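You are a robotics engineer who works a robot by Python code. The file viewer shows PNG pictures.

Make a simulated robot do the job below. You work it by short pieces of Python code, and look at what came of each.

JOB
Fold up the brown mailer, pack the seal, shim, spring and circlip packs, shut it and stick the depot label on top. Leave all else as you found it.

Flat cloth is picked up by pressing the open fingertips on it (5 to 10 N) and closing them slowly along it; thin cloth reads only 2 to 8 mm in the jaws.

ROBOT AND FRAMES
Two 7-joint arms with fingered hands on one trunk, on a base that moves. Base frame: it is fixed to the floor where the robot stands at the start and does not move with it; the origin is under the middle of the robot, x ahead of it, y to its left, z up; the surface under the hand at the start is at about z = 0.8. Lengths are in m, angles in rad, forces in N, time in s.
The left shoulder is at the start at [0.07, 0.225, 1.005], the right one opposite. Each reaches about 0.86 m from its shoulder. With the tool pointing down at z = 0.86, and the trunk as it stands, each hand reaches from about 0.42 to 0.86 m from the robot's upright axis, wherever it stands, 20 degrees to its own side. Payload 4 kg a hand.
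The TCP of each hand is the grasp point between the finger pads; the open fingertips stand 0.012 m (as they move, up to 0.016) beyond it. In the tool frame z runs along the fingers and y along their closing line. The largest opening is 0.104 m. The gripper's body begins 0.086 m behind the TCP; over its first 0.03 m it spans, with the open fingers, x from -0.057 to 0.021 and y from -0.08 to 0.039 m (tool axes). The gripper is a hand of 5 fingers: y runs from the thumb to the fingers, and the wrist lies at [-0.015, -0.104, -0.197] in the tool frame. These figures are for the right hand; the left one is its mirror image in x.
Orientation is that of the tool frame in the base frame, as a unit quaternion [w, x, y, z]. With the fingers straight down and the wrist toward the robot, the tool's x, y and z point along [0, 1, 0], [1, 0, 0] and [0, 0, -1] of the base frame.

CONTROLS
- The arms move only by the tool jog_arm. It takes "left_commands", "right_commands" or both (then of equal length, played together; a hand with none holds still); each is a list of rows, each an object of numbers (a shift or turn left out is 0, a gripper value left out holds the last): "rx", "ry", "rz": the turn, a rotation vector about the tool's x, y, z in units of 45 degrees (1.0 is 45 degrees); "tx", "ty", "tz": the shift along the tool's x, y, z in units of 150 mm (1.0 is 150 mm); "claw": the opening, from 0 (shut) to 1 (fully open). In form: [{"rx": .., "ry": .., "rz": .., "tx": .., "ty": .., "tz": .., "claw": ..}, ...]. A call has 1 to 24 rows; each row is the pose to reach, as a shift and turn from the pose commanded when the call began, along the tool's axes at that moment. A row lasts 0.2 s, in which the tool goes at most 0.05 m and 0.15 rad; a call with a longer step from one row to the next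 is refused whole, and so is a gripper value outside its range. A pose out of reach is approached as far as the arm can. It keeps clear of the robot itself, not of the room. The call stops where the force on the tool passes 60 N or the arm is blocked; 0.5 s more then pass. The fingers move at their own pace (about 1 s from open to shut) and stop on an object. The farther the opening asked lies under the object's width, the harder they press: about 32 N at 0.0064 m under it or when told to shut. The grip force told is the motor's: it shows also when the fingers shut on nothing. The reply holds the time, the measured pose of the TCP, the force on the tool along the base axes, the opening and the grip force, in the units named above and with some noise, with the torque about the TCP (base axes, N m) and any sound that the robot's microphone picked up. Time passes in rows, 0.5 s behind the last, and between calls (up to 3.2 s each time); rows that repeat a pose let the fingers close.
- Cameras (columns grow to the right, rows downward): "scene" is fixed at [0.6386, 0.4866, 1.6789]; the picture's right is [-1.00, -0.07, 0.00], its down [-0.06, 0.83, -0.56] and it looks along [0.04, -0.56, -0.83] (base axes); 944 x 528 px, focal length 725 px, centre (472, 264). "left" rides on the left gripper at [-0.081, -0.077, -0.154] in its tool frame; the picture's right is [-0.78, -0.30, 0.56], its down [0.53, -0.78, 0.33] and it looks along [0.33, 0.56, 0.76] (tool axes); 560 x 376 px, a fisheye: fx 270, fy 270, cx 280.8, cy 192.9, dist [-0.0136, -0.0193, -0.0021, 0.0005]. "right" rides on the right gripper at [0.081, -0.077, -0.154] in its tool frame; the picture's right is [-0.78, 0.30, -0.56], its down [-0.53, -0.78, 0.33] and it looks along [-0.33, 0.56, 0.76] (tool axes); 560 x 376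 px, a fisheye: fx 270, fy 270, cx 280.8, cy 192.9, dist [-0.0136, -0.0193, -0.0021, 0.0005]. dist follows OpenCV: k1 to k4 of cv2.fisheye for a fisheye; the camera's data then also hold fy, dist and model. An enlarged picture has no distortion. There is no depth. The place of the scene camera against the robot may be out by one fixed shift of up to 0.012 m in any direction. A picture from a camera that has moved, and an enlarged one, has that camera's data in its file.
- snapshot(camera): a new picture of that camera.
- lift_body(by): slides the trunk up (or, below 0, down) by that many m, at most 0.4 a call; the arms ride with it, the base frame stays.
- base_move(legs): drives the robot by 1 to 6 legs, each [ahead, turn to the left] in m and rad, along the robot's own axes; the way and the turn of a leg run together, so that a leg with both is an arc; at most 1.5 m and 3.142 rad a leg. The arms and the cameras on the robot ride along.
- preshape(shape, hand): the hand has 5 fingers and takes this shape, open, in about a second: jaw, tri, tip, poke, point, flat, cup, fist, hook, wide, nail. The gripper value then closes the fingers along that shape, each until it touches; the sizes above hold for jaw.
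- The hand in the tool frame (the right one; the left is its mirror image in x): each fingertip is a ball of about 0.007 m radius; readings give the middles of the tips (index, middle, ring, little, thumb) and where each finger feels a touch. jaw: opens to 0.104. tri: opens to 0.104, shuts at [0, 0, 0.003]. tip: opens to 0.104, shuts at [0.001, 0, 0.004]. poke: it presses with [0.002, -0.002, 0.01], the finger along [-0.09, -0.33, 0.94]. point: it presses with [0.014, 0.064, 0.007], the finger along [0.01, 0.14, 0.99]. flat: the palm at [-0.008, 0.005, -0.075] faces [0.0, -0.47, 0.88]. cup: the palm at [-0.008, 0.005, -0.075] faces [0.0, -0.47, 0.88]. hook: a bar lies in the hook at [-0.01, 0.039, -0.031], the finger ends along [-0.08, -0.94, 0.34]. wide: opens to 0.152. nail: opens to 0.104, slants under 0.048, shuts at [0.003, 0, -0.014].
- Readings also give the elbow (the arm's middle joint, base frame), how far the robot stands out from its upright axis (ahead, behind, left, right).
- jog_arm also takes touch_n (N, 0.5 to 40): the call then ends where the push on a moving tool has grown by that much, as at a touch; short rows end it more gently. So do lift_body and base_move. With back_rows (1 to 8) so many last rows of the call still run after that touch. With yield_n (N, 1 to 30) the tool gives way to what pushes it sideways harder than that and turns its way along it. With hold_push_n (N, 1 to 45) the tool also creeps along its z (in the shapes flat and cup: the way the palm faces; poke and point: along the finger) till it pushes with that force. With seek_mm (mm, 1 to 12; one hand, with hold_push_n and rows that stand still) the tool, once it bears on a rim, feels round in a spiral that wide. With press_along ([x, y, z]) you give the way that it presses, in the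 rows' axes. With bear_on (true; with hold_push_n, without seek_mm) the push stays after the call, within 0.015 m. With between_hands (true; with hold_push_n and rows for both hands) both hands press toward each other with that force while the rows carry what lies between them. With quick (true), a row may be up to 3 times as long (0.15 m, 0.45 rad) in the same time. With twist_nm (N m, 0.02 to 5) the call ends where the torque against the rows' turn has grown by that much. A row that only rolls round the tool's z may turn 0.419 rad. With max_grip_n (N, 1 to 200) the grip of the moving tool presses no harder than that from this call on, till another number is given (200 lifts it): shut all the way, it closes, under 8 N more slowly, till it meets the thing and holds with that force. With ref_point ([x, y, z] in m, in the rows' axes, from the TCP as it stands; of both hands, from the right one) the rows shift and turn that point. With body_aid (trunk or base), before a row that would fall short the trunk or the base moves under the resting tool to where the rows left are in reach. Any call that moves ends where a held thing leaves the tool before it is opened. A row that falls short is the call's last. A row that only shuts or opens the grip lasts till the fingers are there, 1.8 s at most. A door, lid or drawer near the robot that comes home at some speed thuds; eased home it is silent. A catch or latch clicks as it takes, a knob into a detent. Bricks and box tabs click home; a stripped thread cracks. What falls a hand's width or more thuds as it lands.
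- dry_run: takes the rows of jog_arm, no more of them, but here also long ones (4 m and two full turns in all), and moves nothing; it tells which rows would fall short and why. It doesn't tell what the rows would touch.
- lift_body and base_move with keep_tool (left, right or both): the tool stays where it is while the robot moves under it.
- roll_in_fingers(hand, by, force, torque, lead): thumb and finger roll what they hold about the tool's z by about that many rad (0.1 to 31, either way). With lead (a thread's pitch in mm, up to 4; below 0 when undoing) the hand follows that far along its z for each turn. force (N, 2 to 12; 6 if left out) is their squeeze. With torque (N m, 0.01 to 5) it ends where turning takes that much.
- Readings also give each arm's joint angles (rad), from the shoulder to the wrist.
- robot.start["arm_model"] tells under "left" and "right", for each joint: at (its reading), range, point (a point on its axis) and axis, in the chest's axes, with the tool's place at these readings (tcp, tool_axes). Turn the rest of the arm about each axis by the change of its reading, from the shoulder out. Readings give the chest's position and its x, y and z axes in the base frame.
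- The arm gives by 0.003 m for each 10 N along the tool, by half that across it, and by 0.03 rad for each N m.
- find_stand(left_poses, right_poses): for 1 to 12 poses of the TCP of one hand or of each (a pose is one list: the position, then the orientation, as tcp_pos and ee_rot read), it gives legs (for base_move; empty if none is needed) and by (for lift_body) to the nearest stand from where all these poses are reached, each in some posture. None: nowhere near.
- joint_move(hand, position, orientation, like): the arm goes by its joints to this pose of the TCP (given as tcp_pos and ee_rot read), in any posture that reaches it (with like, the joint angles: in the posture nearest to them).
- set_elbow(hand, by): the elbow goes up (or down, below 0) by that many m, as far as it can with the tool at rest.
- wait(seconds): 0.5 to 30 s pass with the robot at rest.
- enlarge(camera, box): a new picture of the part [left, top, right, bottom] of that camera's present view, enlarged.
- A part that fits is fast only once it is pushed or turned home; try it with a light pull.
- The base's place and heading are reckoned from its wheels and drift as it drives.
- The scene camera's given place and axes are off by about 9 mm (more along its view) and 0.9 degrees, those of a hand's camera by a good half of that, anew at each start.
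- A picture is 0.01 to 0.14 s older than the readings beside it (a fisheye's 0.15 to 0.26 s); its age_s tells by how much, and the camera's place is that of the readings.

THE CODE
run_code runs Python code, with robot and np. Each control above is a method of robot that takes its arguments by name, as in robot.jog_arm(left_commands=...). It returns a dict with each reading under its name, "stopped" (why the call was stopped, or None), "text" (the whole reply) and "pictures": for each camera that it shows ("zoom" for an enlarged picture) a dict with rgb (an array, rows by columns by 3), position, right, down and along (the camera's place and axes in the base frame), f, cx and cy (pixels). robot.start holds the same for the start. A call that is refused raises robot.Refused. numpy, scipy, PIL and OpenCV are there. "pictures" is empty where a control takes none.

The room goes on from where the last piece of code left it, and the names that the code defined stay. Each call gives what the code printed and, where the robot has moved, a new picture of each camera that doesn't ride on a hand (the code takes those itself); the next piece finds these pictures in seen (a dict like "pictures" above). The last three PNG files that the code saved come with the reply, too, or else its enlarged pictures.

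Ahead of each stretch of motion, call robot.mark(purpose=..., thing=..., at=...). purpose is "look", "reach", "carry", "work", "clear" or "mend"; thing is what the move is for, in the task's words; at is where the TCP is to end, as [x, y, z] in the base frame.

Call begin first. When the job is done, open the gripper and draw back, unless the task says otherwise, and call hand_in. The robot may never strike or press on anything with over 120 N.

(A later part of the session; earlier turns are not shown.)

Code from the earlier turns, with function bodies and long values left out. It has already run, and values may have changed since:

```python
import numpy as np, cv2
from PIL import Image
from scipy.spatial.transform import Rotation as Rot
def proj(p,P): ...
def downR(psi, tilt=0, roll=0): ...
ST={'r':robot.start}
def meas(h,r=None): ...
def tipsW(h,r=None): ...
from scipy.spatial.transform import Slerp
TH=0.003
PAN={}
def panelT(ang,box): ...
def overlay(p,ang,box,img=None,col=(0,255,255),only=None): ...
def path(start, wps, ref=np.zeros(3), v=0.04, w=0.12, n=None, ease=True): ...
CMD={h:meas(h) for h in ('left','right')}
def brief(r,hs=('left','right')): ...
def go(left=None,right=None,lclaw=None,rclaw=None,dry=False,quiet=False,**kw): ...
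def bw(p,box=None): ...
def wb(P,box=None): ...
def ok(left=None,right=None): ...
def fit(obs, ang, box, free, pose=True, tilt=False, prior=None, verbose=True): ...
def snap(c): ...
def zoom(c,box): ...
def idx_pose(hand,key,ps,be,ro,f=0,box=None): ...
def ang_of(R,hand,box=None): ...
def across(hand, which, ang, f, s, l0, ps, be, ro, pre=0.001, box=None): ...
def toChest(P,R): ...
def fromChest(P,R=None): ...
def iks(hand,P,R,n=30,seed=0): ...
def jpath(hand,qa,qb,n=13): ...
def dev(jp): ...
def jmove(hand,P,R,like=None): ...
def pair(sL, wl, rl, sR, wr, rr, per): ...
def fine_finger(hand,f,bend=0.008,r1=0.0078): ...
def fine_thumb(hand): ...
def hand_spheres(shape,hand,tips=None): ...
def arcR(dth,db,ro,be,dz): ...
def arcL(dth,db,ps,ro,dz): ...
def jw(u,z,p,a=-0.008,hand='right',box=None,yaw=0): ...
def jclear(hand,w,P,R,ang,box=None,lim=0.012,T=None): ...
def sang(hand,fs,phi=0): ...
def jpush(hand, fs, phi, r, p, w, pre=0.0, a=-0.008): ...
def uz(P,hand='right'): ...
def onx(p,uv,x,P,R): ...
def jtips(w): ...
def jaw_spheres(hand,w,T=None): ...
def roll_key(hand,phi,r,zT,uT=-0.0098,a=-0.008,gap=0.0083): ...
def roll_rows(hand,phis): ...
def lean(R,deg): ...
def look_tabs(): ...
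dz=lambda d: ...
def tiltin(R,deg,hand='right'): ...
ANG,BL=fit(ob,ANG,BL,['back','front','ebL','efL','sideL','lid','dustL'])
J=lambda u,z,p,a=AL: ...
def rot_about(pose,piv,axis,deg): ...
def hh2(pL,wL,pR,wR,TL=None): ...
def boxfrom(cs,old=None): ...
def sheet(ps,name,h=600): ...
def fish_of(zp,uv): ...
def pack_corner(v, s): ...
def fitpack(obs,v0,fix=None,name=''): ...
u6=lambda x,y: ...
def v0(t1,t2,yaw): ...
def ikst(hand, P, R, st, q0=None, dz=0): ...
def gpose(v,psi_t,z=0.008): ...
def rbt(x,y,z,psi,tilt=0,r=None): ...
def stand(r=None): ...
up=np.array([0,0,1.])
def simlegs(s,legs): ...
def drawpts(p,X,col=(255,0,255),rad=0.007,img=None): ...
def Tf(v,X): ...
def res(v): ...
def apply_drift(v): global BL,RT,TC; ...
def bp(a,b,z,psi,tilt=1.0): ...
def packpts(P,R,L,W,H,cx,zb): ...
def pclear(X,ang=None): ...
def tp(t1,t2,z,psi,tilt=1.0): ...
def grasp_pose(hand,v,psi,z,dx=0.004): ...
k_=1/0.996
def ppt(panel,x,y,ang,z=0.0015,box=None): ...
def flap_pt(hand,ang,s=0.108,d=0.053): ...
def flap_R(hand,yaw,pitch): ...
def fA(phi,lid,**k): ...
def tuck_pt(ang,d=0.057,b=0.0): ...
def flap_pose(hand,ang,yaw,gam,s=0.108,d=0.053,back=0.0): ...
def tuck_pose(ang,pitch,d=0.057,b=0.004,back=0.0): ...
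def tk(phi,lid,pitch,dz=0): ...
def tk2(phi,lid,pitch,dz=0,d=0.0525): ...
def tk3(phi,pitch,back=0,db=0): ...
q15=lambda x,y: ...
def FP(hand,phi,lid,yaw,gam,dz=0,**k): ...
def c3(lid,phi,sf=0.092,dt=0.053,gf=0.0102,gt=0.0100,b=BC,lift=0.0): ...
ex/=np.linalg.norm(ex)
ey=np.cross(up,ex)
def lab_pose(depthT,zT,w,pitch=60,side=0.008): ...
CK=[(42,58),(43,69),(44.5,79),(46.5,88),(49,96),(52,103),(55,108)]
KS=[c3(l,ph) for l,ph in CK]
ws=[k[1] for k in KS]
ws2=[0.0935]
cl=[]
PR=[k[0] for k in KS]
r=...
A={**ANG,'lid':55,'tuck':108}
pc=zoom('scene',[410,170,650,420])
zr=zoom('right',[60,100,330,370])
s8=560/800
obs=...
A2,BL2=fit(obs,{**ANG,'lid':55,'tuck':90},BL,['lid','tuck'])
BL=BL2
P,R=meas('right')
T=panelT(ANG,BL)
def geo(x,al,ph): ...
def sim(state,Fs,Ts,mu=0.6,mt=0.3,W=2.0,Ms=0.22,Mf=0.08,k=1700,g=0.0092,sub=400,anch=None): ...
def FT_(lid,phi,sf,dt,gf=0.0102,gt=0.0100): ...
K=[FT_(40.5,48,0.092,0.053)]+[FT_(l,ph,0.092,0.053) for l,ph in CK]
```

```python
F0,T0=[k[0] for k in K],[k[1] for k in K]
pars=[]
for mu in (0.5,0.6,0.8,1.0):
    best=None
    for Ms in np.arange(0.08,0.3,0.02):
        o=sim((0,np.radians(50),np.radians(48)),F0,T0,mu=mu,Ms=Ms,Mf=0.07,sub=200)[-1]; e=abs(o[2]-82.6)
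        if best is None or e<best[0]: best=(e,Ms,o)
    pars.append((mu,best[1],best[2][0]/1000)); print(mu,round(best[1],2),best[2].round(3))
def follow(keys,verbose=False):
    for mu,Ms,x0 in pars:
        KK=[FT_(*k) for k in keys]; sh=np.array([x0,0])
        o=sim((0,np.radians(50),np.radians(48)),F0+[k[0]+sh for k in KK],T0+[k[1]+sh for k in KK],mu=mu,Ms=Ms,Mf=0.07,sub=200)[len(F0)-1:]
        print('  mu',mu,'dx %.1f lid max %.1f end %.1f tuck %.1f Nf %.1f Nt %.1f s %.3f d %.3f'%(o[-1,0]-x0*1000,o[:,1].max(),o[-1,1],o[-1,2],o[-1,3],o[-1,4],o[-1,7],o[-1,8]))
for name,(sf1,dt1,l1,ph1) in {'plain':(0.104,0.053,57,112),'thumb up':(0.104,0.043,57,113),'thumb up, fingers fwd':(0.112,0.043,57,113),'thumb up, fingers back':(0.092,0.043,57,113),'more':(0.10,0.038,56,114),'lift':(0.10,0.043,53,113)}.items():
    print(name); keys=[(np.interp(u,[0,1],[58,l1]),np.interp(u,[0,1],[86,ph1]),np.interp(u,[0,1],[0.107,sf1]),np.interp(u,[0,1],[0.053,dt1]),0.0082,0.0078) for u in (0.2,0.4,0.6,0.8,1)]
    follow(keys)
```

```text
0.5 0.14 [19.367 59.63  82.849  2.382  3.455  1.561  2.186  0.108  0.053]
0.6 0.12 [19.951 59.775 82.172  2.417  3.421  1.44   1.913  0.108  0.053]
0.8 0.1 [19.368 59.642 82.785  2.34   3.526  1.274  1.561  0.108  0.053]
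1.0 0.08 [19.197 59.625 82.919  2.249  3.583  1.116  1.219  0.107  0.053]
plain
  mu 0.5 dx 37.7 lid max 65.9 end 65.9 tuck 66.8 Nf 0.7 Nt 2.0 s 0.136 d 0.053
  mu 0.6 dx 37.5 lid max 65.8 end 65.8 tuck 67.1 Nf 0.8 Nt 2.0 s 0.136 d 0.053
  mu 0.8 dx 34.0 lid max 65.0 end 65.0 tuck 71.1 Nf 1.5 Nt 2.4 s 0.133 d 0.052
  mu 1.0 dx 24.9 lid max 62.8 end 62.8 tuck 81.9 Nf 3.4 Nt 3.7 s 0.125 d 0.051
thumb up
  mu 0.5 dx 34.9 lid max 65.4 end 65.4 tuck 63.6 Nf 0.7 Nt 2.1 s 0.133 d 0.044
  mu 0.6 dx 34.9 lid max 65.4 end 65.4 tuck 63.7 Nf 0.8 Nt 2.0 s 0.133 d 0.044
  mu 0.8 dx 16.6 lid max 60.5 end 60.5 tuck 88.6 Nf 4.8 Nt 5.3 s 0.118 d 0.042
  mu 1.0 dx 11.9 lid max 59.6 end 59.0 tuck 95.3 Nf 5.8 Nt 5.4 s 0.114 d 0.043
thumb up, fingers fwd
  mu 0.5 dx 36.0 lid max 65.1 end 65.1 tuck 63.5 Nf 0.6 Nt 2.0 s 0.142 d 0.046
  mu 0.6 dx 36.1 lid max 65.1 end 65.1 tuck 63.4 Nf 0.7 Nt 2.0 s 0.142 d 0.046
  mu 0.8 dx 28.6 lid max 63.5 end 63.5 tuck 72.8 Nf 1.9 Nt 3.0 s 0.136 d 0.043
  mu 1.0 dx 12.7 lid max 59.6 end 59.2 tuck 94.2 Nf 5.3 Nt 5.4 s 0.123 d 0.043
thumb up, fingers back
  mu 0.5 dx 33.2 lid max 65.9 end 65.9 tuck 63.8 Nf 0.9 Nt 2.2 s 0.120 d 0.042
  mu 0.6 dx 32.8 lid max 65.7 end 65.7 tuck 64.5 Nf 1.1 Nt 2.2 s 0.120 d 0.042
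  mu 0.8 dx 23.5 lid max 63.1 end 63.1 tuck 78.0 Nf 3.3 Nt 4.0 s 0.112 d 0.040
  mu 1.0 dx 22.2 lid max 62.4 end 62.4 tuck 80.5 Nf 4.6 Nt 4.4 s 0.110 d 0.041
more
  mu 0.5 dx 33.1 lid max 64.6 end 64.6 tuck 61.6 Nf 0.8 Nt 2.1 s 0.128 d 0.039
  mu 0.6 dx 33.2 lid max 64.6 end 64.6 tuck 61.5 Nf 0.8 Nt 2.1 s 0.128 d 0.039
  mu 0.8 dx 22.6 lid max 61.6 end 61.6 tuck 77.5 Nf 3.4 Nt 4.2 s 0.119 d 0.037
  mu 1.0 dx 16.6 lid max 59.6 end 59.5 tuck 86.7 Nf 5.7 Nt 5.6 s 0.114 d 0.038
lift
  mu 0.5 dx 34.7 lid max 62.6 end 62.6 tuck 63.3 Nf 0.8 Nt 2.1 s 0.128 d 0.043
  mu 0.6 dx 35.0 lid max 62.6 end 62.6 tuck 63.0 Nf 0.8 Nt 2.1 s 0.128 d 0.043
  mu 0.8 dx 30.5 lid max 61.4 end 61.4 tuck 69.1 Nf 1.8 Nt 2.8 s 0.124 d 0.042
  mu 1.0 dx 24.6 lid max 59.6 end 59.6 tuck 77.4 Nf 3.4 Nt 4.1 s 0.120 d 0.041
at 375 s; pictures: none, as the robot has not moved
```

```python
for mu,Ms in ((0.5,0.14),(0.6,0.12),(0.8,0.1)):
  for name,(sf1,dt1,l1,ph1) in {'plain':(0.106,0.053,57,112),'lift':(0.106,0.051,55.5,112),'lift2':(0.106,0.053,55,111)}.items():
    keys=[(58.8,82.6,0.108,0.053,0.0078,0.0072)]+[(np.interp(u,[0,0.5,1],[58.8,l1,l1]),np.interp(u,[0,1],[82.6,ph1]),np.interp(u,[0,1],[0.108,sf1]),np.interp(u,[0,1],[0.053,dt1]),0.0090,0.0072) for u in (0.2,0.4,0.6,0.8,1)]
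    KK=[FT_(*k) for k in keys]; o=sim((0,np.radians(31.2),np.radians(82.6)),[k[0] for k in KK],[k[1] for k in KK],mu=mu,Ms=Ms,Mf=0.07,mt=10,sub=200)
    print(mu,name,'lid',o[:,1].round(1),'tuck',o[:,2].round(1),'net',o[-1,5:7].round(1))
RS=BL['R']@downR(-55,10); ITL=jtips(0.10)[0]*[-1,1,1]
def stop_pose(gap,z=0.066,b=0.056): return bw([0.0792+0.007+gap,b,z],BL)-RS@ITL,RS
S_=stop_pose(0); print(jclear('left',0.10,*S_,ANG,lim=0.012),hh2(S_,0.10,CMD['right'],0.068))
P0,R0=CMD['left']; Rm=Slerp([0,1],Rot.from_matrix([R0,RS]))
PL=path(CMD['left'],[(P0-ex*0.012-ey*0.03+up*0.03,Rm(0.2).as_matrix()),(stop_pose(0.004,0.125,0.10)[0],Rm(0.75).as_matrix()),stop_pose(0.013,0.105),stop_pose(0.010,0.068),stop_pose(0.001)],v=0.028,w=0.12)
cL=[None]*2+[0.10/0.104]*(len(PL)-2)
for i,a_ in enumerate(PL): w=min(0.1,0.02+max(0,i-1)*0.022); print(i,hh2(a_,w,CMD['right'],0.068),jclear('left',w,*a_,ANG,lim=0.012))
print(ok(left=PL))
```

```text
0.5 plain lid [58.7 57.9 57.5 57.4 57.3] tuck [ 86.2  91.9  97.9 103.8 109.7] net [4.4 1.8]
0.5 lift lid [58.  56.5 55.7 55.5 55.3] tuck [ 86.3  92.   97.9 103.8 109.5] net [4.5 2.5]
0.5 lift2 lid [57.9 56.3 55.5 55.4 55.3] tuck [ 86.   91.5  97.3 103.  108.7] net [4.4 1.9]
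0.6 plain lid [58.8 58.  57.5 57.4 57.3] tuck [ 86.1  91.8  97.8 103.7 109.6] net [4.5 1.6]
0.6 lift lid [58.  56.6 55.7 55.5 55.3] tuck [ 86.2  91.9  97.9 103.7 109.5] net [4.7 2.5]
0.6 lift2 lid [58.  56.4 55.5 55.4 55.3] tuck [ 85.9  91.4  97.3 103.  108.7] net [4.5 1.8]
0.8 plain lid [58.8 58.  57.5 57.4 57.3] tuck [ 86.   91.8  97.8 103.7 109.6] net [4.7 1.6]
0.8 lift lid [58.  56.6 55.8 55.6 55.4] tuck [ 86.2  91.9  97.8 103.6 109.3] net [5.2 2.7]
0.8 lift2 lid [58.  56.4 55.5 55.5 55.4] tuck [ 85.8  91.4  97.2 102.9 108.6] net [4.6 1.7]
{'back': 'index -3', 'lid': 'index -3'} index-index 87
0 cam-thumb 140 {'ob1': 'middle 12'}
1 cam-thumb 141 {'ob1': 'middle 20'}
2 cam-cam 125 {}
3 cam-cam 110 {}
4 cam-cam 100 {}
5 cam-cam 89 {}
6 cam-cam 80 {}
7 cam-cam 72 {}
8 cam-cam 66 {}
9 cam-cam 65 {}
10 cam-cam 68 {}
11 cam-cam 73 {}
12 cam-cam 81 {}
13 cam-cam 90 {}
14 index-index 94 {'back': 'index 9', 'lid': 'index 9'}
15 index-index 91 {'back': 'index 3', 'lid': 'index 3'}
16 index-index 88 {'back': 'index -2', 'lid': 'index -2'}
True
at 375 s; pictures: scene
```

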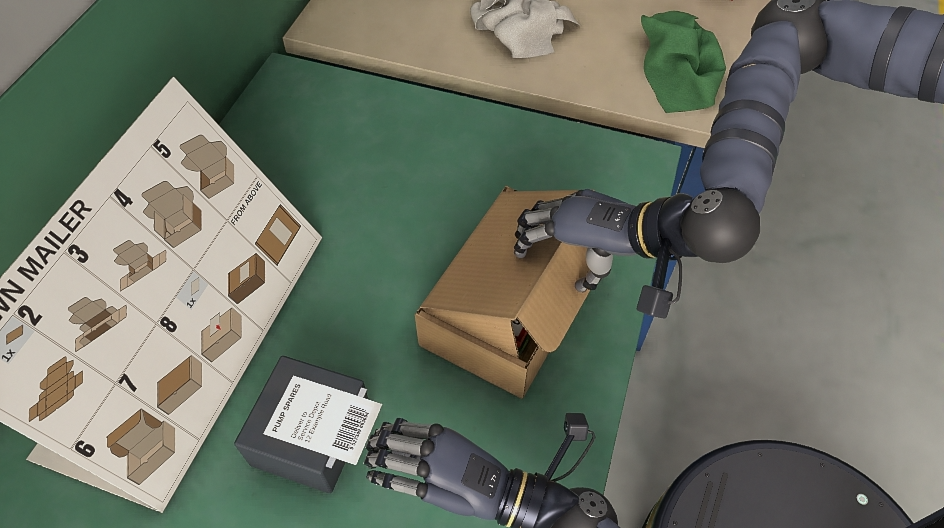

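```python
PL=path(CMD['left'],[(P0-ex*0.012-ey*0.03+up*0.03,Rm(0.2).as_matrix()),(stop_pose(0.004,0.125,0.10)[0],Rm(0.75).as_matrix()),stop_pose(0.014,0.105),stop_pose(0.011,0.070),stop_pose(0.002,0.068)],v=0.028,w=0.12)
cL=[None]*2+[0.10/0.104]*(len(PL)-2)
robot.mark(purpose='mend',thing='mailer: hold it against sliding',at=[float(x) for x in PL[-1][0]])
r=go(left=PL,lclaw=cL); print(r['right_force'],r.get('right_touch'))
pc=zoom('scene',[380,170,620,420]); Image.fromarray(overlay(pc,ANG,BL,only=['lid','tuck','sideL'])).resize((1416,792)).save('b.png')
sheet([snap('left'),snap('right')],'a.png',620)
```

```text
t 379.1 stopped: None
  left tcp [0.7041 0.0205 0.8626] F [1.7, -0.3, 0.2] T [-0.02, 0.04, 0.08] w 0.1009 gf 0.0 err [ 1.2 -1.4  2.2] rot [-0.1  0.1  0.3] q [ 1.7   0.39 -2.43  1.16  0.14  0.39  1.64]
  > left_touch: [[-0.0105, 0.046, -0.0143], -, -, -, -]
  > right_touch: [[0.0061, 0.0363, 0.008], [-0.0107, 0.0366, 0.0071], -, -, [0.0003, -0.0393, 0.0083]]
  > left joints allow a turn about the tool's z of: [0.873, -2.967]
[-2.3, 0.9, 1.3] [[0.0061, 0.0363, 0.008], [-0.0107, 0.0366, 0.0071], None, None, [0.0003, -0.0393, 0.0083]]
at 379 s; pictures: scene, b.png, a.png
```

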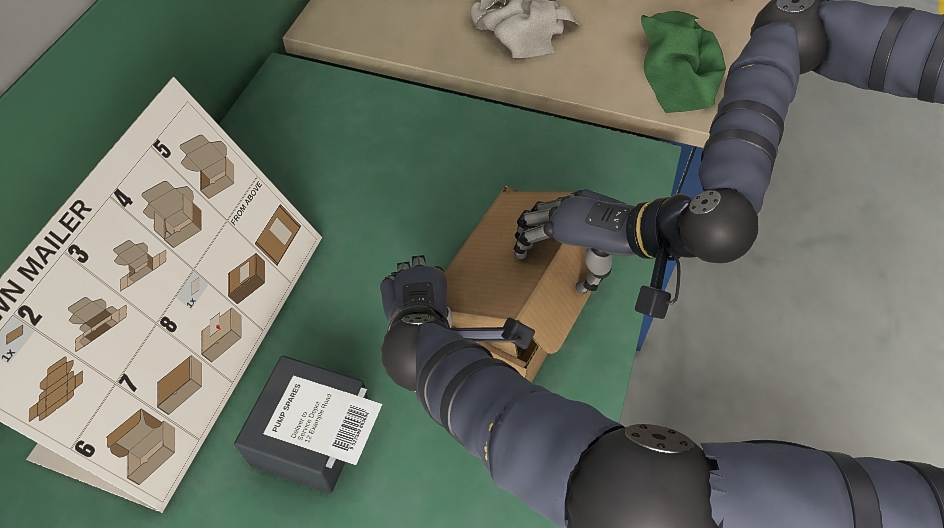

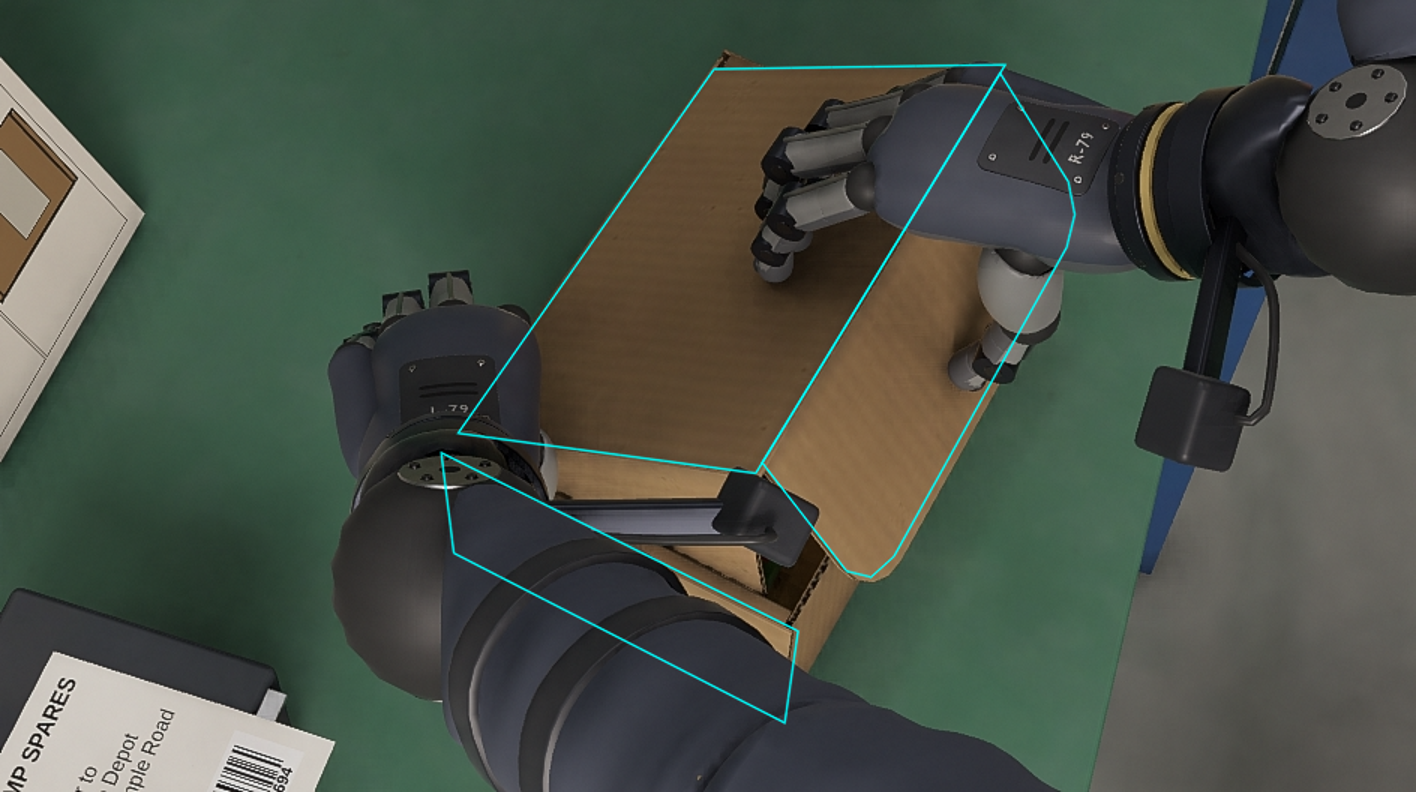

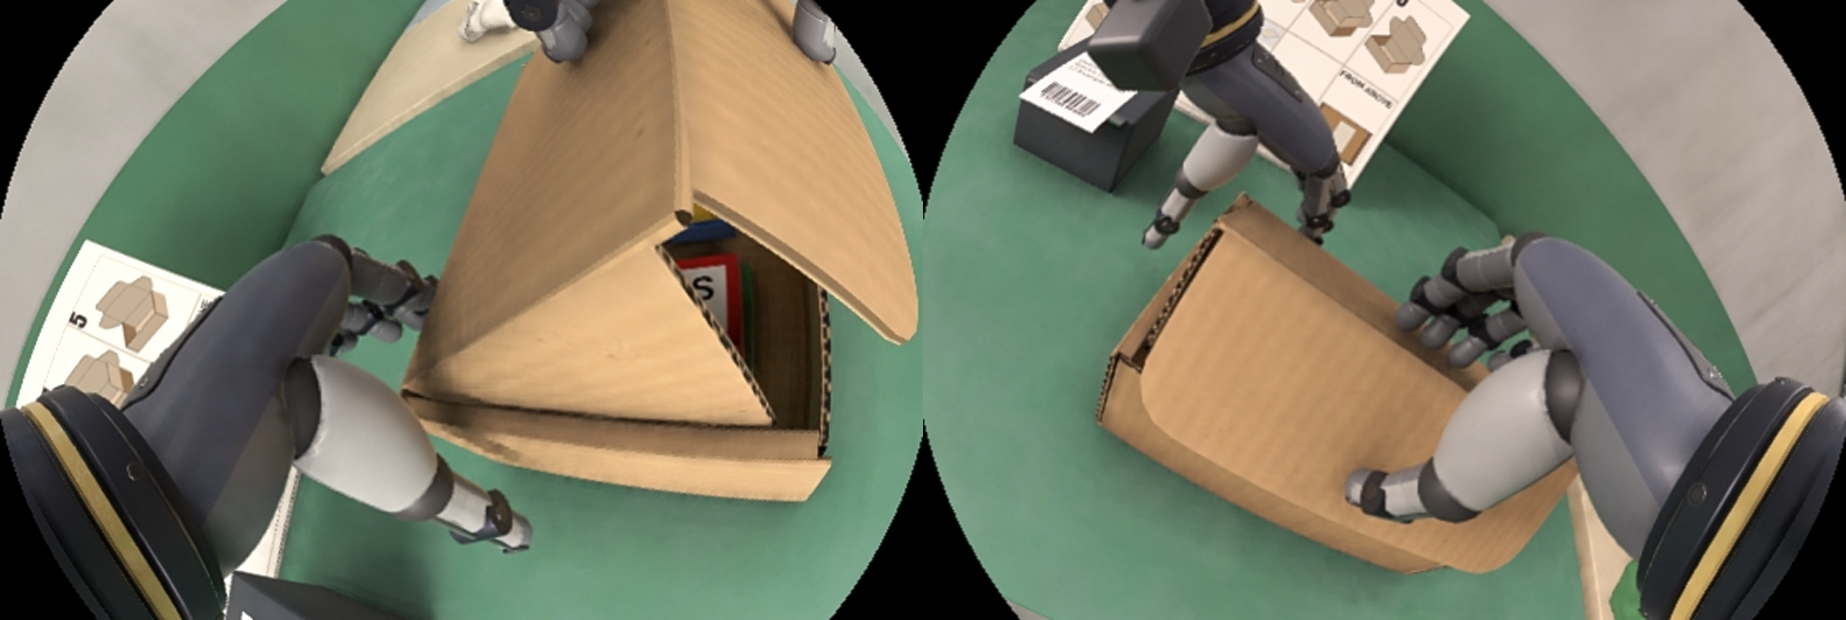

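```python
print(wb(CMD['right'][0],BL),wb(meas('right')[0],BL))
kk=c3(58.8,82.6,sf=0.108,dt=0.053,gf=0.0085,gt=0.0078); print(wb(kk[0][0],BL),kk[1:])
CK=[(58,89,0.1076,0.0526),(56.6,95.5,0.1072,0.0522),(55.8,102,0.1068,0.0518),(55.5,108,0.1064,0.0514),(55.5,113,0.106,0.051)]
KS=[c3(l,ph,sf=s,dt=d,gf=0.0095,gt=0.0076,b=0.0035) for l,ph,s,d in CK]; ws=[k[1] for k in KS]; print(np.round(ws,4),[round(k[2],1) for k in KS])
last=0.0663; cl=[]
for w in ws:
    if last-w>=0.0031: last=w; cl.append(w/0.104)
    else: cl.append(None)
print(cl,last)
```

```text
[-0.0501  0.0051  0.1381] [-0.0522  0.0062  0.1397]
[-0.051   0.004   0.1406] (np.float64(0.06709320161792183), np.float64(15.394599479332141))
[0.0648 0.0616 0.0581 0.0546 0.0516] [np.float64(18.5), np.float64(20.3), np.float64(22.8), np.float64(25.4), np.float64(27.7)]
[None, np.float64(0.5918768592799153), np.float64(0.5583803569755467), np.float64(0.5253379487052876), None] 0.05463514666534991
at 379 s; pictures: none, as the robot has not moved
```

```python
cl[-1]=0.0513/0.104
PR=[k[0] for k in KS]; print(jclear('right',0.053,*PR[-1],{**ANG,'lid':55.5,'tuck':110},lim=0.01))
if ok(right=PR):
    robot.mark(purpose='work',thing='mailer: tuck in',at=[float(x) for x in PR[-1][0]])
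    r=go(right=PR,rclaw=cl,max_grip_n=25); print(r['left_force'])
A={**ANG,'lid':55.5,'tuck':110}
zl=zoom('left',[370,60,560,300]); Image.fromarray(np.hstack([np.asarray(zl['rgb']).astype(np.uint8),overlay(zl,A,BL,only=['lid','tuck','front','sideL'])])).resize((1600,800)).save('a.png')
zr=zoom('right',[80,110,380,370]); Image.fromarray(np.hstack([np.asarray(zr['rgb']).astype(np.uint8),overlay(zr,A,BL,only=['lid','tuck','front'])])).resize((1600,800)).save('b.png')
```

```text
{'lid': 'middle 1', 'tuck': 'thumb -3'}
t 380.6 stopped: stopped in row 5 (right hand): the held thing left the tool; the commanded pose is now the measured one
  right tcp [ 0.5683 -0.0244  0.9423] F [-2.0, 1.0, 1.9] T [0.03, 0.08, 0.05] w 0.0564 gf 5.0 err [0. 0. 0.] rot [0. 0. 0.] q [ 1.29  0.31 -1.67  1.92  0.2  -1.66  1.7 ]
  > left_touch: [[-0.012, 0.0447, -0.013], -, -, -, -]
  > right_touch: [[0.006, 0.0305, 0.0072], [-0.0105, 0.0312, 0.0073], -, -, [0.0004, -0.0304, 0.007]]
  > right joints allow a turn about the tool's z of: [0.524, -1.571]
  > stopped in row 5 (right hand): the held thing left the tool; the commanded pose is now the measured one
[2.4, -0.5, 1.1]
at 381 s; pictures: scene, a.png, b.png
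```

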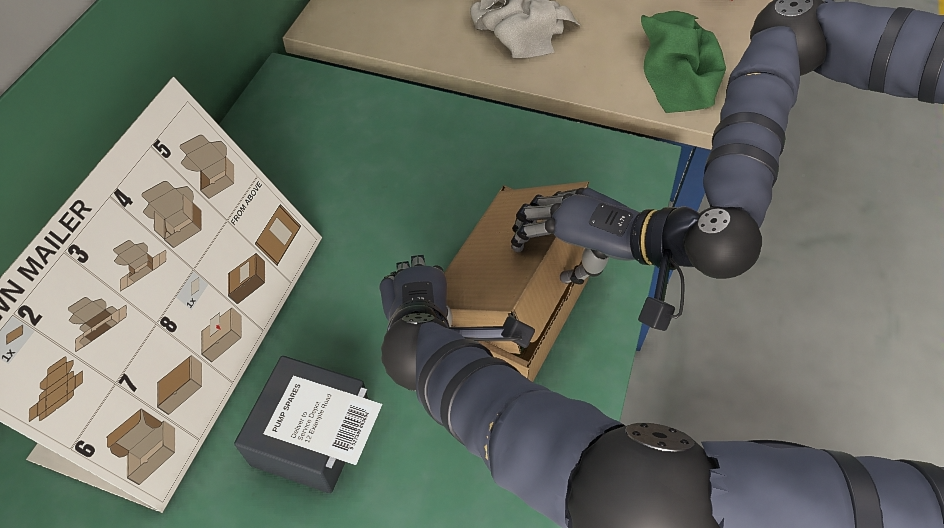

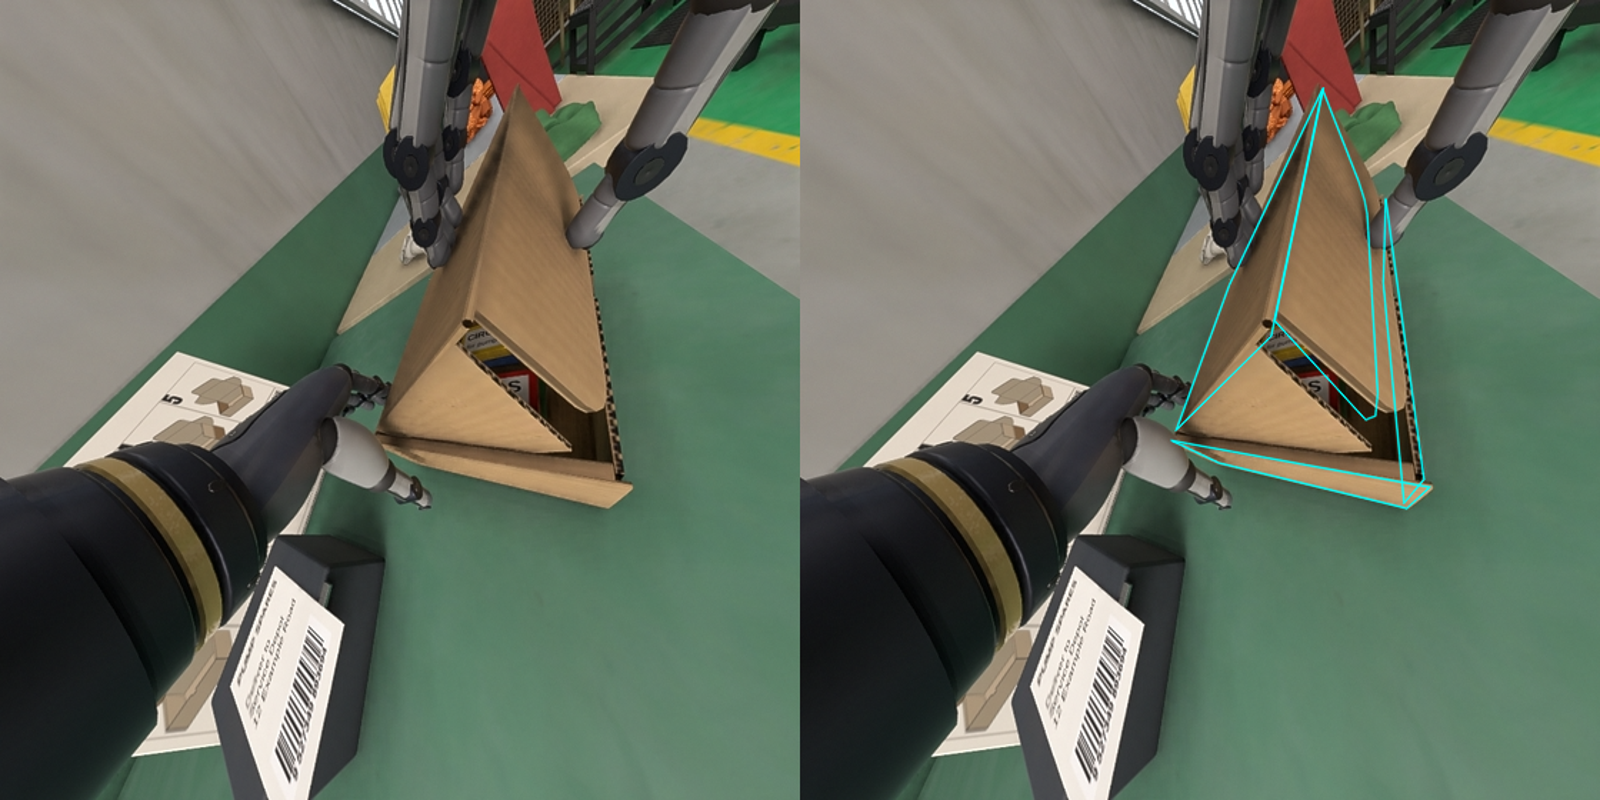

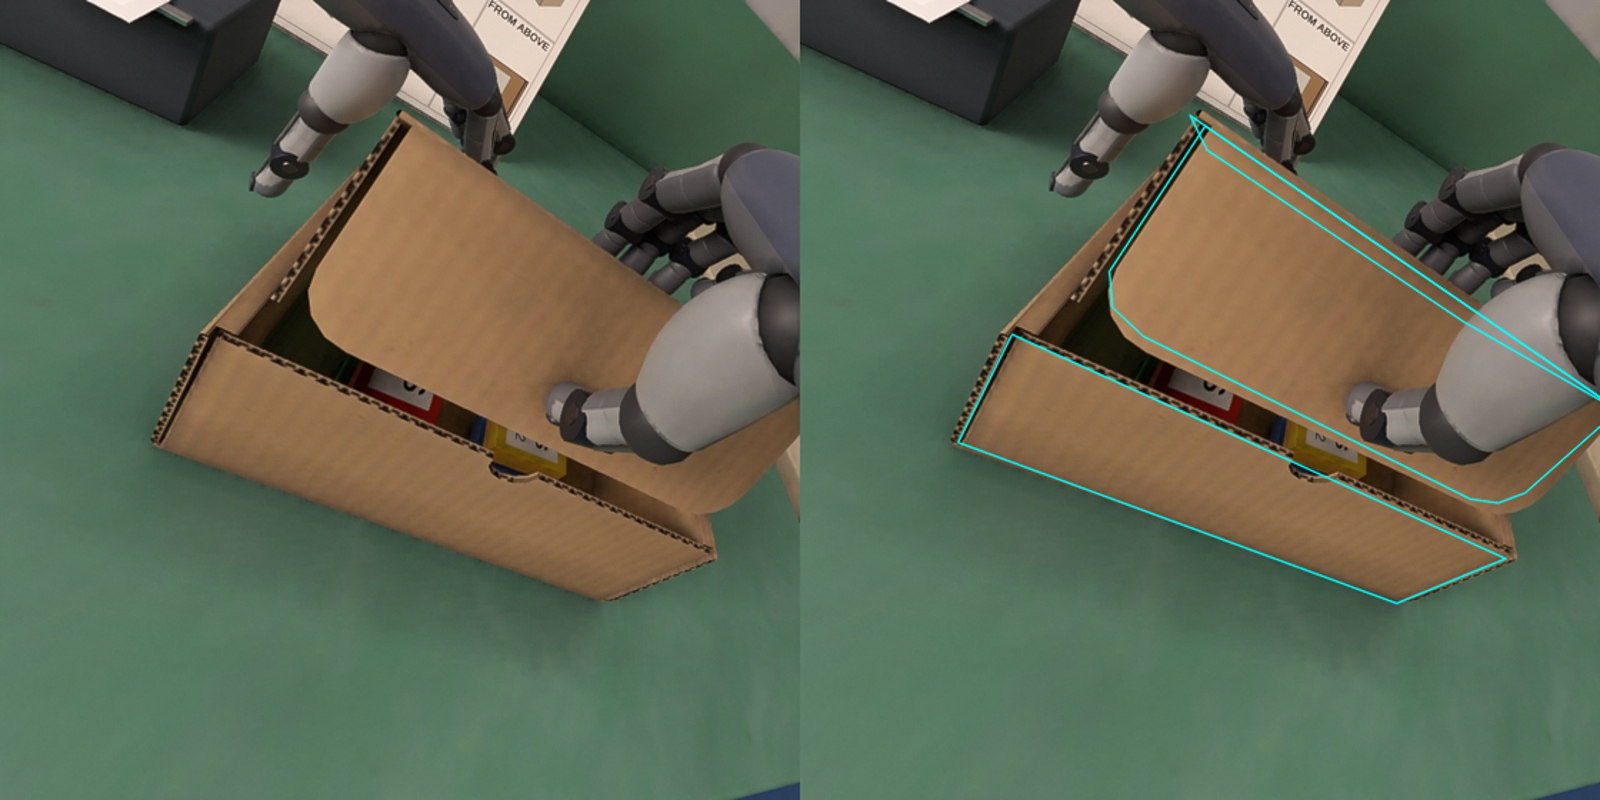

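```python
r=ST['r']; brief(r)
for h in ('left','right'): print(h, np.round([wb(x,BL) for x in tipsW(h)],4))
s=snap('scene'); l=snap('left'); rr=snap('right')
c=proj(s,[bw([0,0,0.08],BL)])[0]; print(c)
zs=zoom('scene',[c[0]-160,c[1]-110,c[0]+160,c[1]+90])
zl=zoom('left',[430,90,560,280])
sheet([l,rr],'a.png',h=560); sheet([zs],'b.png',h=800); sheet([zl],'c.png',h=900)
```

```text
t 380.6 stopped: stopped in row 5 (right hand): the held thing left the tool; the commanded pose is now the measured one
  left tcp [0.7054 0.0201 0.8635] F [2.4, -0.5, 1.1] T [0.01, 0.07, 0.12] w 0.1009 gf 0.0 err [ 2.5 -1.8  3.1] rot [-0.1  0.1  0.9] q [ 1.7   0.39 -2.43  1.16  0.14  0.38  1.64]
  right tcp [ 0.5683 -0.0244  0.9423] F [-2.0, 1.0, 1.9] T [0.03, 0.08, 0.05] w 0.0564 gf 5.0 err [0. 0. 0.] rot [0. 0. 0.] q [ 1.29  0.31 -1.67  1.92  0.2  -1.66  1.7 ]
  > left_touch: [[-0.012, 0.0447, -0.013], -, -, -, -]
  > right_touch: [[0.006, 0.0305, 0.0072], [-0.0105, 0.0312, 0.0073], -, -, [0.0004, -0.0304, 0.007]]
  > right joints allow a turn about the tool's z of: [0.524, -1.571]
  > stopped in row 5 (right hand): the held thing left the tool; the commanded pose is now the measured one
left [[0.0904 0.0564 0.0705]
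 [0.1056 0.0659 0.0699]
 [0.1196 0.0756 0.0742]
 [0.1273 0.0887 0.0916]
 [0.0303 0.1517 0.052 ]]
right [[-0.0053  0.0109  0.1543]
 [-0.0055 -0.0057  0.1544]
 [-0.0071 -0.0233  0.1574]
 [-0.0132 -0.0376  0.1686]
 [-0.0701  0.003   0.1256]]
[515.2526 271.9122]
at 381 s; pictures: a.png, b.png, c.png
```

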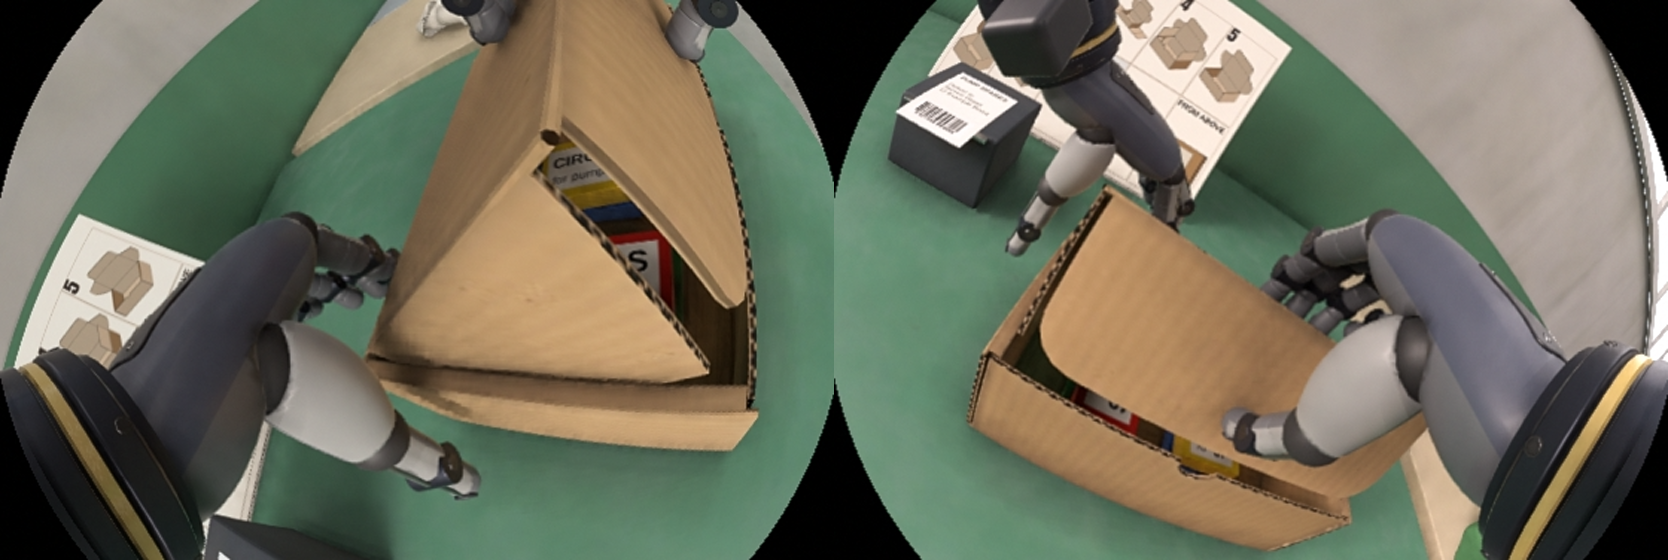

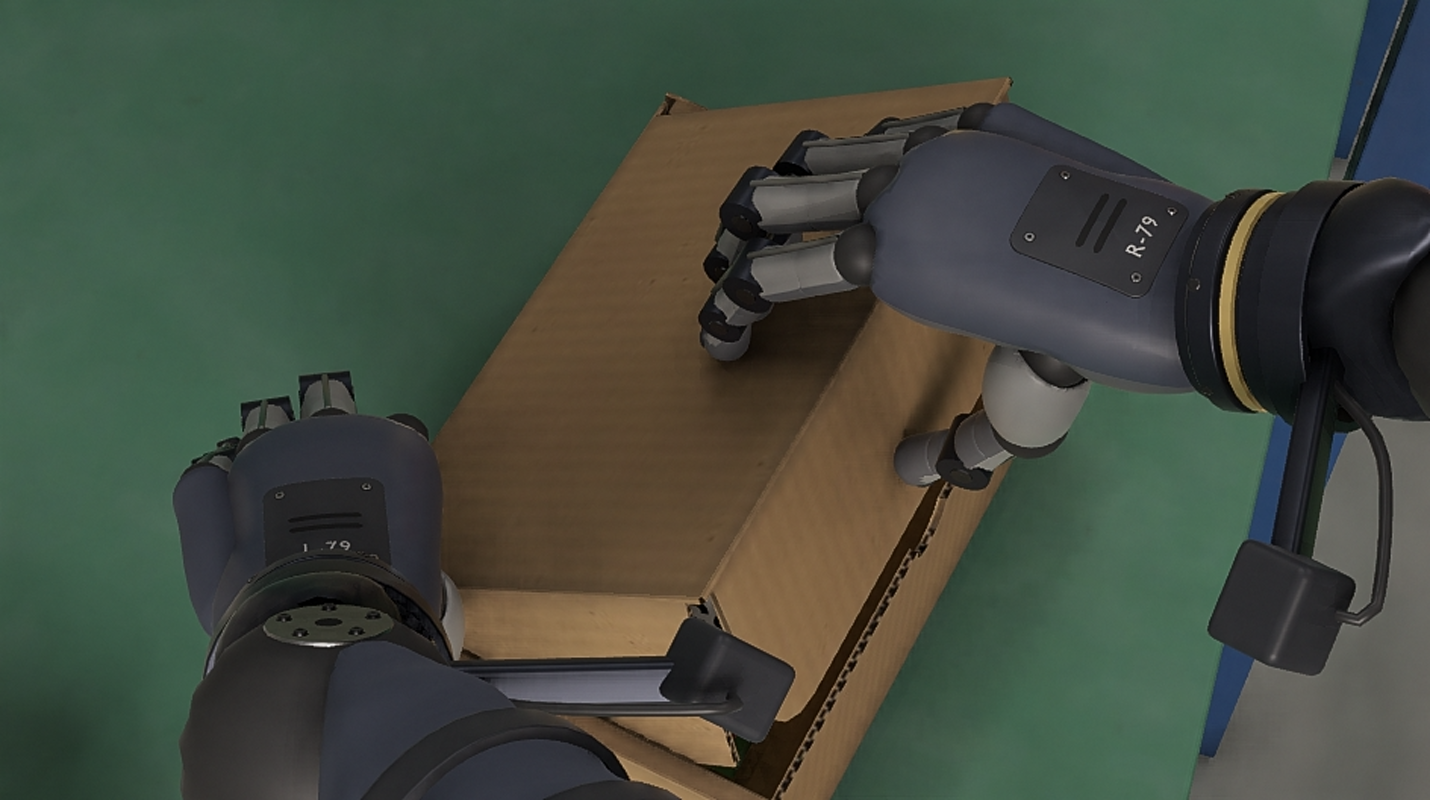

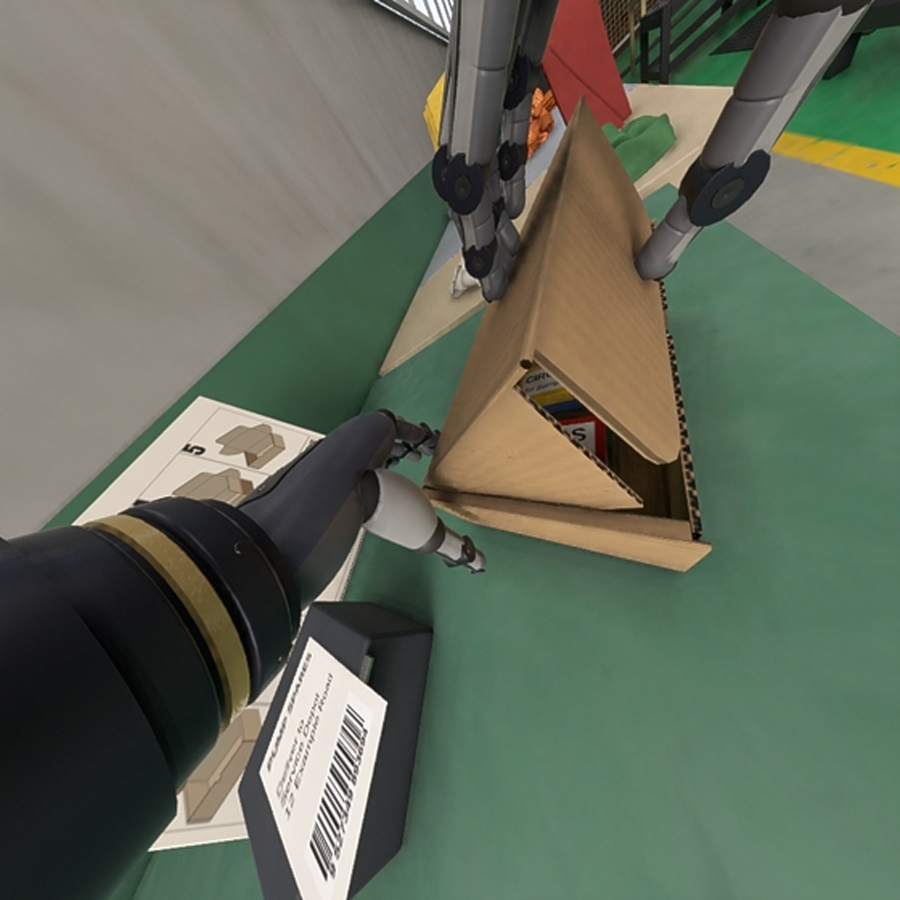

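```python
for n in ('lid','tuck','front','dustL'): print(n, {k:(np.round(v,4) if not isinstance(v,(str,type(None))) else v) for k,v in PAN[n].items()})
print(k_, TH)
A0={**ANG,'lid':54.5,'tuck':101}
def big(p,sc):
    q=dict(p); a=np.asarray(p['rgb']).astype(np.uint8); q['rgb']=cv2.resize(a,None,fx=sc,fy=sc,interpolation=cv2.INTER_CUBIC)
    for k in ('f','fy'):
        if k in q and q[k] is not None: q[k]=q[k]*sc
    q['cx']=(p['cx']+0.5)*sc-0.5; q['cy']=(p['cy']+0.5)*sc-0.5; return q
zl=zoom('left',[330,60,530,310]); zr=zoom('right',[80,110,360,376])
for p,n in ((zl,'a.png'),(zr,'b.png'),(zs,'c.png')):
    print(np.asarray(p['rgb']).shape)
    Image.fromarray(overlay(p,A0,BL,only=['lid','tuck','front','sideL','sideR'])).save(n)
```

```text
lid {'par': 'back', 'pt': array([0.1612, 0.    , 0.0015]), 'ax': array([ 0., -1.,  0.]), 'poly': array([[ 0.1612, -0.1076,  0.0015],
       [ 0.1612,  0.1076,  0.0015],
       [ 0.3113,  0.1076,  0.0015],
       [ 0.3113, -0.1076,  0.0015]])}
tuck {'par': 'lid', 'pt': array([0.3113, 0.    , 0.0015]), 'ax': array([ 0., -1.,  0.]), 'poly': array([[ 0.3113,  0.1026,  0.0015],
       [ 0.3715,  0.1026,  0.0015],
       [ 0.3835,  0.0956,  0.0015],
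       [ 0.3884,  0.0817,  0.0015],
       [ 0.3884, -0.0817,  0.0015],
       [ 0.3835, -0.0956,  0.0015],
       [ 0.3715, -0.1026,  0.0015],
       [ 0.3113, -0.1026,  0.0015]])}
front {'par': 'base', 'pt': array([-0.0777,  0.    ,  0.0015]), 'ax': array([0., 1., 0.]), 'poly': array([[-0.0777, -0.1155,  0.0015],
       [-0.0777,  0.1155,  0.0015],
       [-0.1599,  0.1155,  0.0015],
       [-0.1599, -0.1155,  0.0015]])}
dustL {'par': 'lid', 'pt': array([0.    , 0.1076, 0.0015]), 'ax': array([1., 0., 0.]), 'poly': array([[0.1633, 0.1076, 0.0015],
       [0.1708, 0.1315, 0.0015],
       [0.1872, 0.1524, 0.0015],
       [0.2271, 0.1813, 0.0015],
       [0.2779, 0.1813, 0.0015],
       [0.3048, 0.1076, 0.0015]])}
1.0040160642570282 0.003
(560, 560, 3)
(560, 560, 3)
(528, 944, 3)
at 381 s; pictures: a.png, b.png, c.png
```

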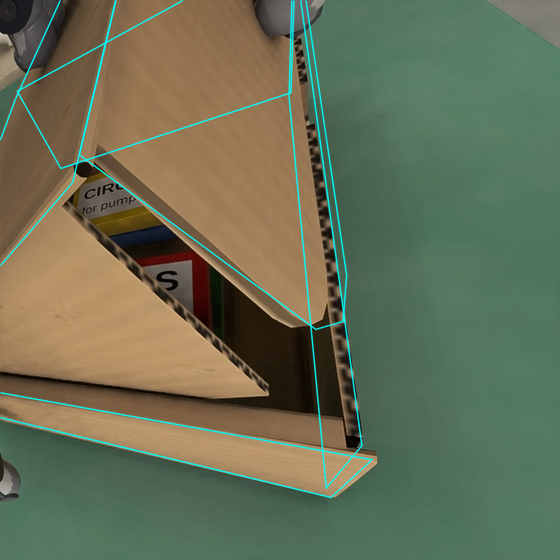

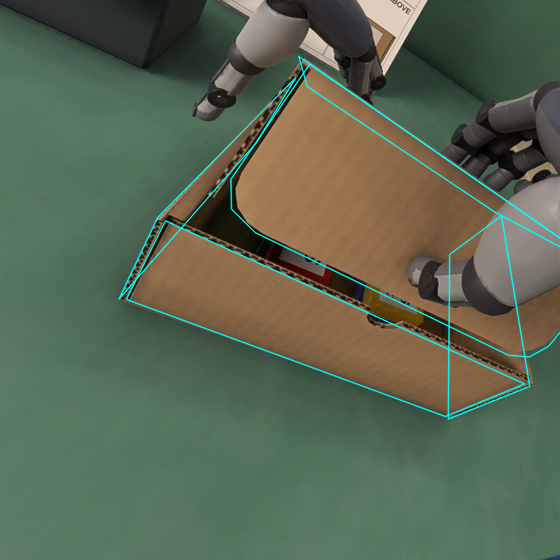

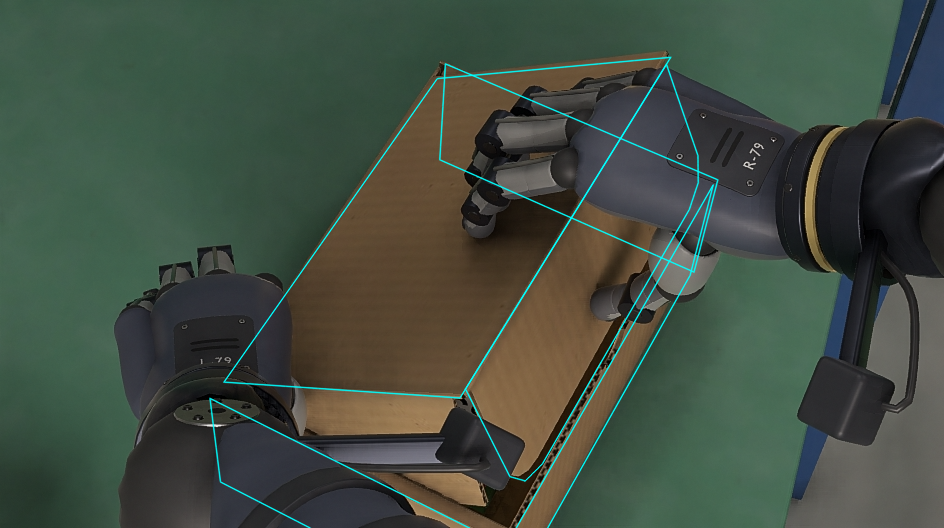

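```python
ANG['lid']=54.5; ANG['tuck']=102
def tipinfo(lid,phi):
    A={**ANG,'lid':lid,'tuck':phi}; return wb(ppt('tuck',0.3884,0,A,0.0),BL)[[0,2]].round(4)
def inpanel(n,X,A):
    Rp,t=panelT(A,BL)[n]; return Rp.T@(X-t)
tw_=tipsW('right')
print('index on lid',inpanel('lid',tw_[0],ANG)-[0.16115,0,0.0015],'thumb on tuck',inpanel('tuck',tw_[4],ANG)-[0.3113,0,0.0015])
print('now',wb(CMD['right'][0],BL))
for lid,phi in [(54.5,102),(55,106),(55.5,110),(55.5,113),(58,113),(61,113),(63,112),(65,110),(68,108),(70,106)]:
    (P,R),w,pi=c3(lid,phi,sf=0.106,dt=0.051,gf=0.0095,gt=0.0076,b=0.0035)
    A={**ANG,'lid':lid,'tuck':phi}
    T=wb(ppt('tuck',0.3113+0.051,0,A,0.0015-0.0085),BL)
    print(lid,phi,wb(P,BL).round(4),round(w,4),round(pi,1),'tip',tipinfo(lid,phi),'thumb',T[[0,2]].round(4),'gap to wall edge',(np.hypot(T[0]+0.0762,T[2]-0.0837)-0.007).round(4))
print(ST['r']['text'])
```

```text
index on lid [ 0.1078  0.0109 -0.0083] thumb on tuck [ 0.053   0.003  -0.0048]
now [-0.0393  0.0046  0.143 ]
54.5 102 [-0.0387  0.0035  0.1446] 0.058 20.5 tip [-0.0767  0.1021] thumb [-0.0727  0.1288] gap to wall edge 0.0383
55 106 [-0.0378  0.0035  0.1427] 0.0557 23.3 tip [-0.0718  0.0987] thumb [-0.07    0.1257] gap to wall edge 0.0355
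55.5 110 [-0.0368  0.0035  0.1409] 0.0534 26.0 tip [-0.0668  0.0958] thumb [-0.0671  0.1228] gap to wall edge 0.0332
55.5 113 [-0.0356  0.0035  0.1403] 0.0516 27.7 tip [-0.0629  0.0948] thumb [-0.0646  0.1218] gap to wall edge 0.0328
58 113 [-0.0379  0.0035  0.1353] 0.0516 30.2 tip [-0.0632  0.0887] thumb [-0.0661  0.1156] gap to wall edge 0.0264
61 113 [-0.0404  0.0035  0.1292] 0.0516 33.2 tip [-0.0632  0.0813] thumb [-0.0675  0.108 ] gap to wall edge 0.0188
63 112 [-0.0423  0.0035  0.1252] 0.0522 34.6 tip [-0.0643  0.0765] thumb [-0.069   0.1031] gap to wall edge 0.0137
65 110 [-0.0444  0.0035  0.1212] 0.0534 35.5 tip [-0.0666  0.0718] thumb [-0.0713  0.0984] gap to wall edge 0.0085
68 108 [-0.047   0.0035  0.115 ] 0.0546 37.4 tip [-0.0684  0.0645] thumb [-0.0736  0.091 ] gap to wall edge 0.0007
70 106 [-0.0488  0.0035  0.1108] 0.0557 38.3 tip [-0.0703  0.0596] thumb [-0.0755  0.0861] gap to wall edge -0.0045
t: 380.6
left_tcp_pos: [0.7054, 0.0201, 0.8635]
left_ee_rot: [0.088, 0.993, 0.082, 0.006]
left_force: [2.4, -0.5, 1.1]
left_torque: [0.01, 0.07, 0.12]
left_grip_width: 0.1009
left_grasp_force: 0.0
left_shape: jaw
left_fingertips: [[-0.0071, 0.0557, 0.0036], [0.0108, 0.0568, 0.0043], [0.0278, 0.0579, 0.0001], [0.0417, 0.055, -0.0181], [0.0001, -0.0582, 0.002]]
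left_touch: [[-0.012, 0.0447, -0.013], -, -, -, -]
left_joint angles: [1.698, 0.386, -2.431, 1.157, 0.14, 0.384, 1.642]
left_elbow: [0.5307, 0.3481, 1.2178]
right_tcp_pos: [0.5683, -0.0244, 0.9423]
right_ee_rot: [0.181, 0.829, 0.517, 0.113]
right_force: [-2.0, 1.0, 1.9]
right_torque: [0.03, 0.08, 0.05]
right_grip_width: 0.0564
right_grasp_force: 5.0
right_shape: jaw
right_fingertips: [[0.0061, 0.0357, 0.0039], [-0.0105, 0.0354, 0.0037], [-0.0281, 0.0351, 0.0003], [-0.0423, 0.0342, -0.0125], [-0.0014, -0.0353, 0.003]]
right_touch: [[0.006, 0.0305, 0.0072], [-0.0105, 0.0312, 0.0073], -, -, [0.0004, -0.0304, 0.007]]
right_joint angles: [1.293, 0.307, -1.669, 1.92, 0.195, -1.655, 1.702]
right_elbow: [0.2832, -0.2505, 1.107]
right joints allow a turn about the tool's z of: [0.524, -1.571]
trunk travel left (down, up): [-0.691, 0.249]
robot x, y, heading: [0.0532, 0.1796, -0.389]
stands out: [0.736, 0.27, 0.416, 0.363]
chest position: [0.0517, 0.18, 1.197]
chest axes: [[0.9262, -0.377, 0.0001], [0.377, 0.9262, 0.0001], [-0.0001, -0.0001, 1.0]]
stopped in row 5 (right hand): the held thing left the tool; the commanded pose is now the measured one
at 381 s; pictures: none, as the robot has not moved
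```

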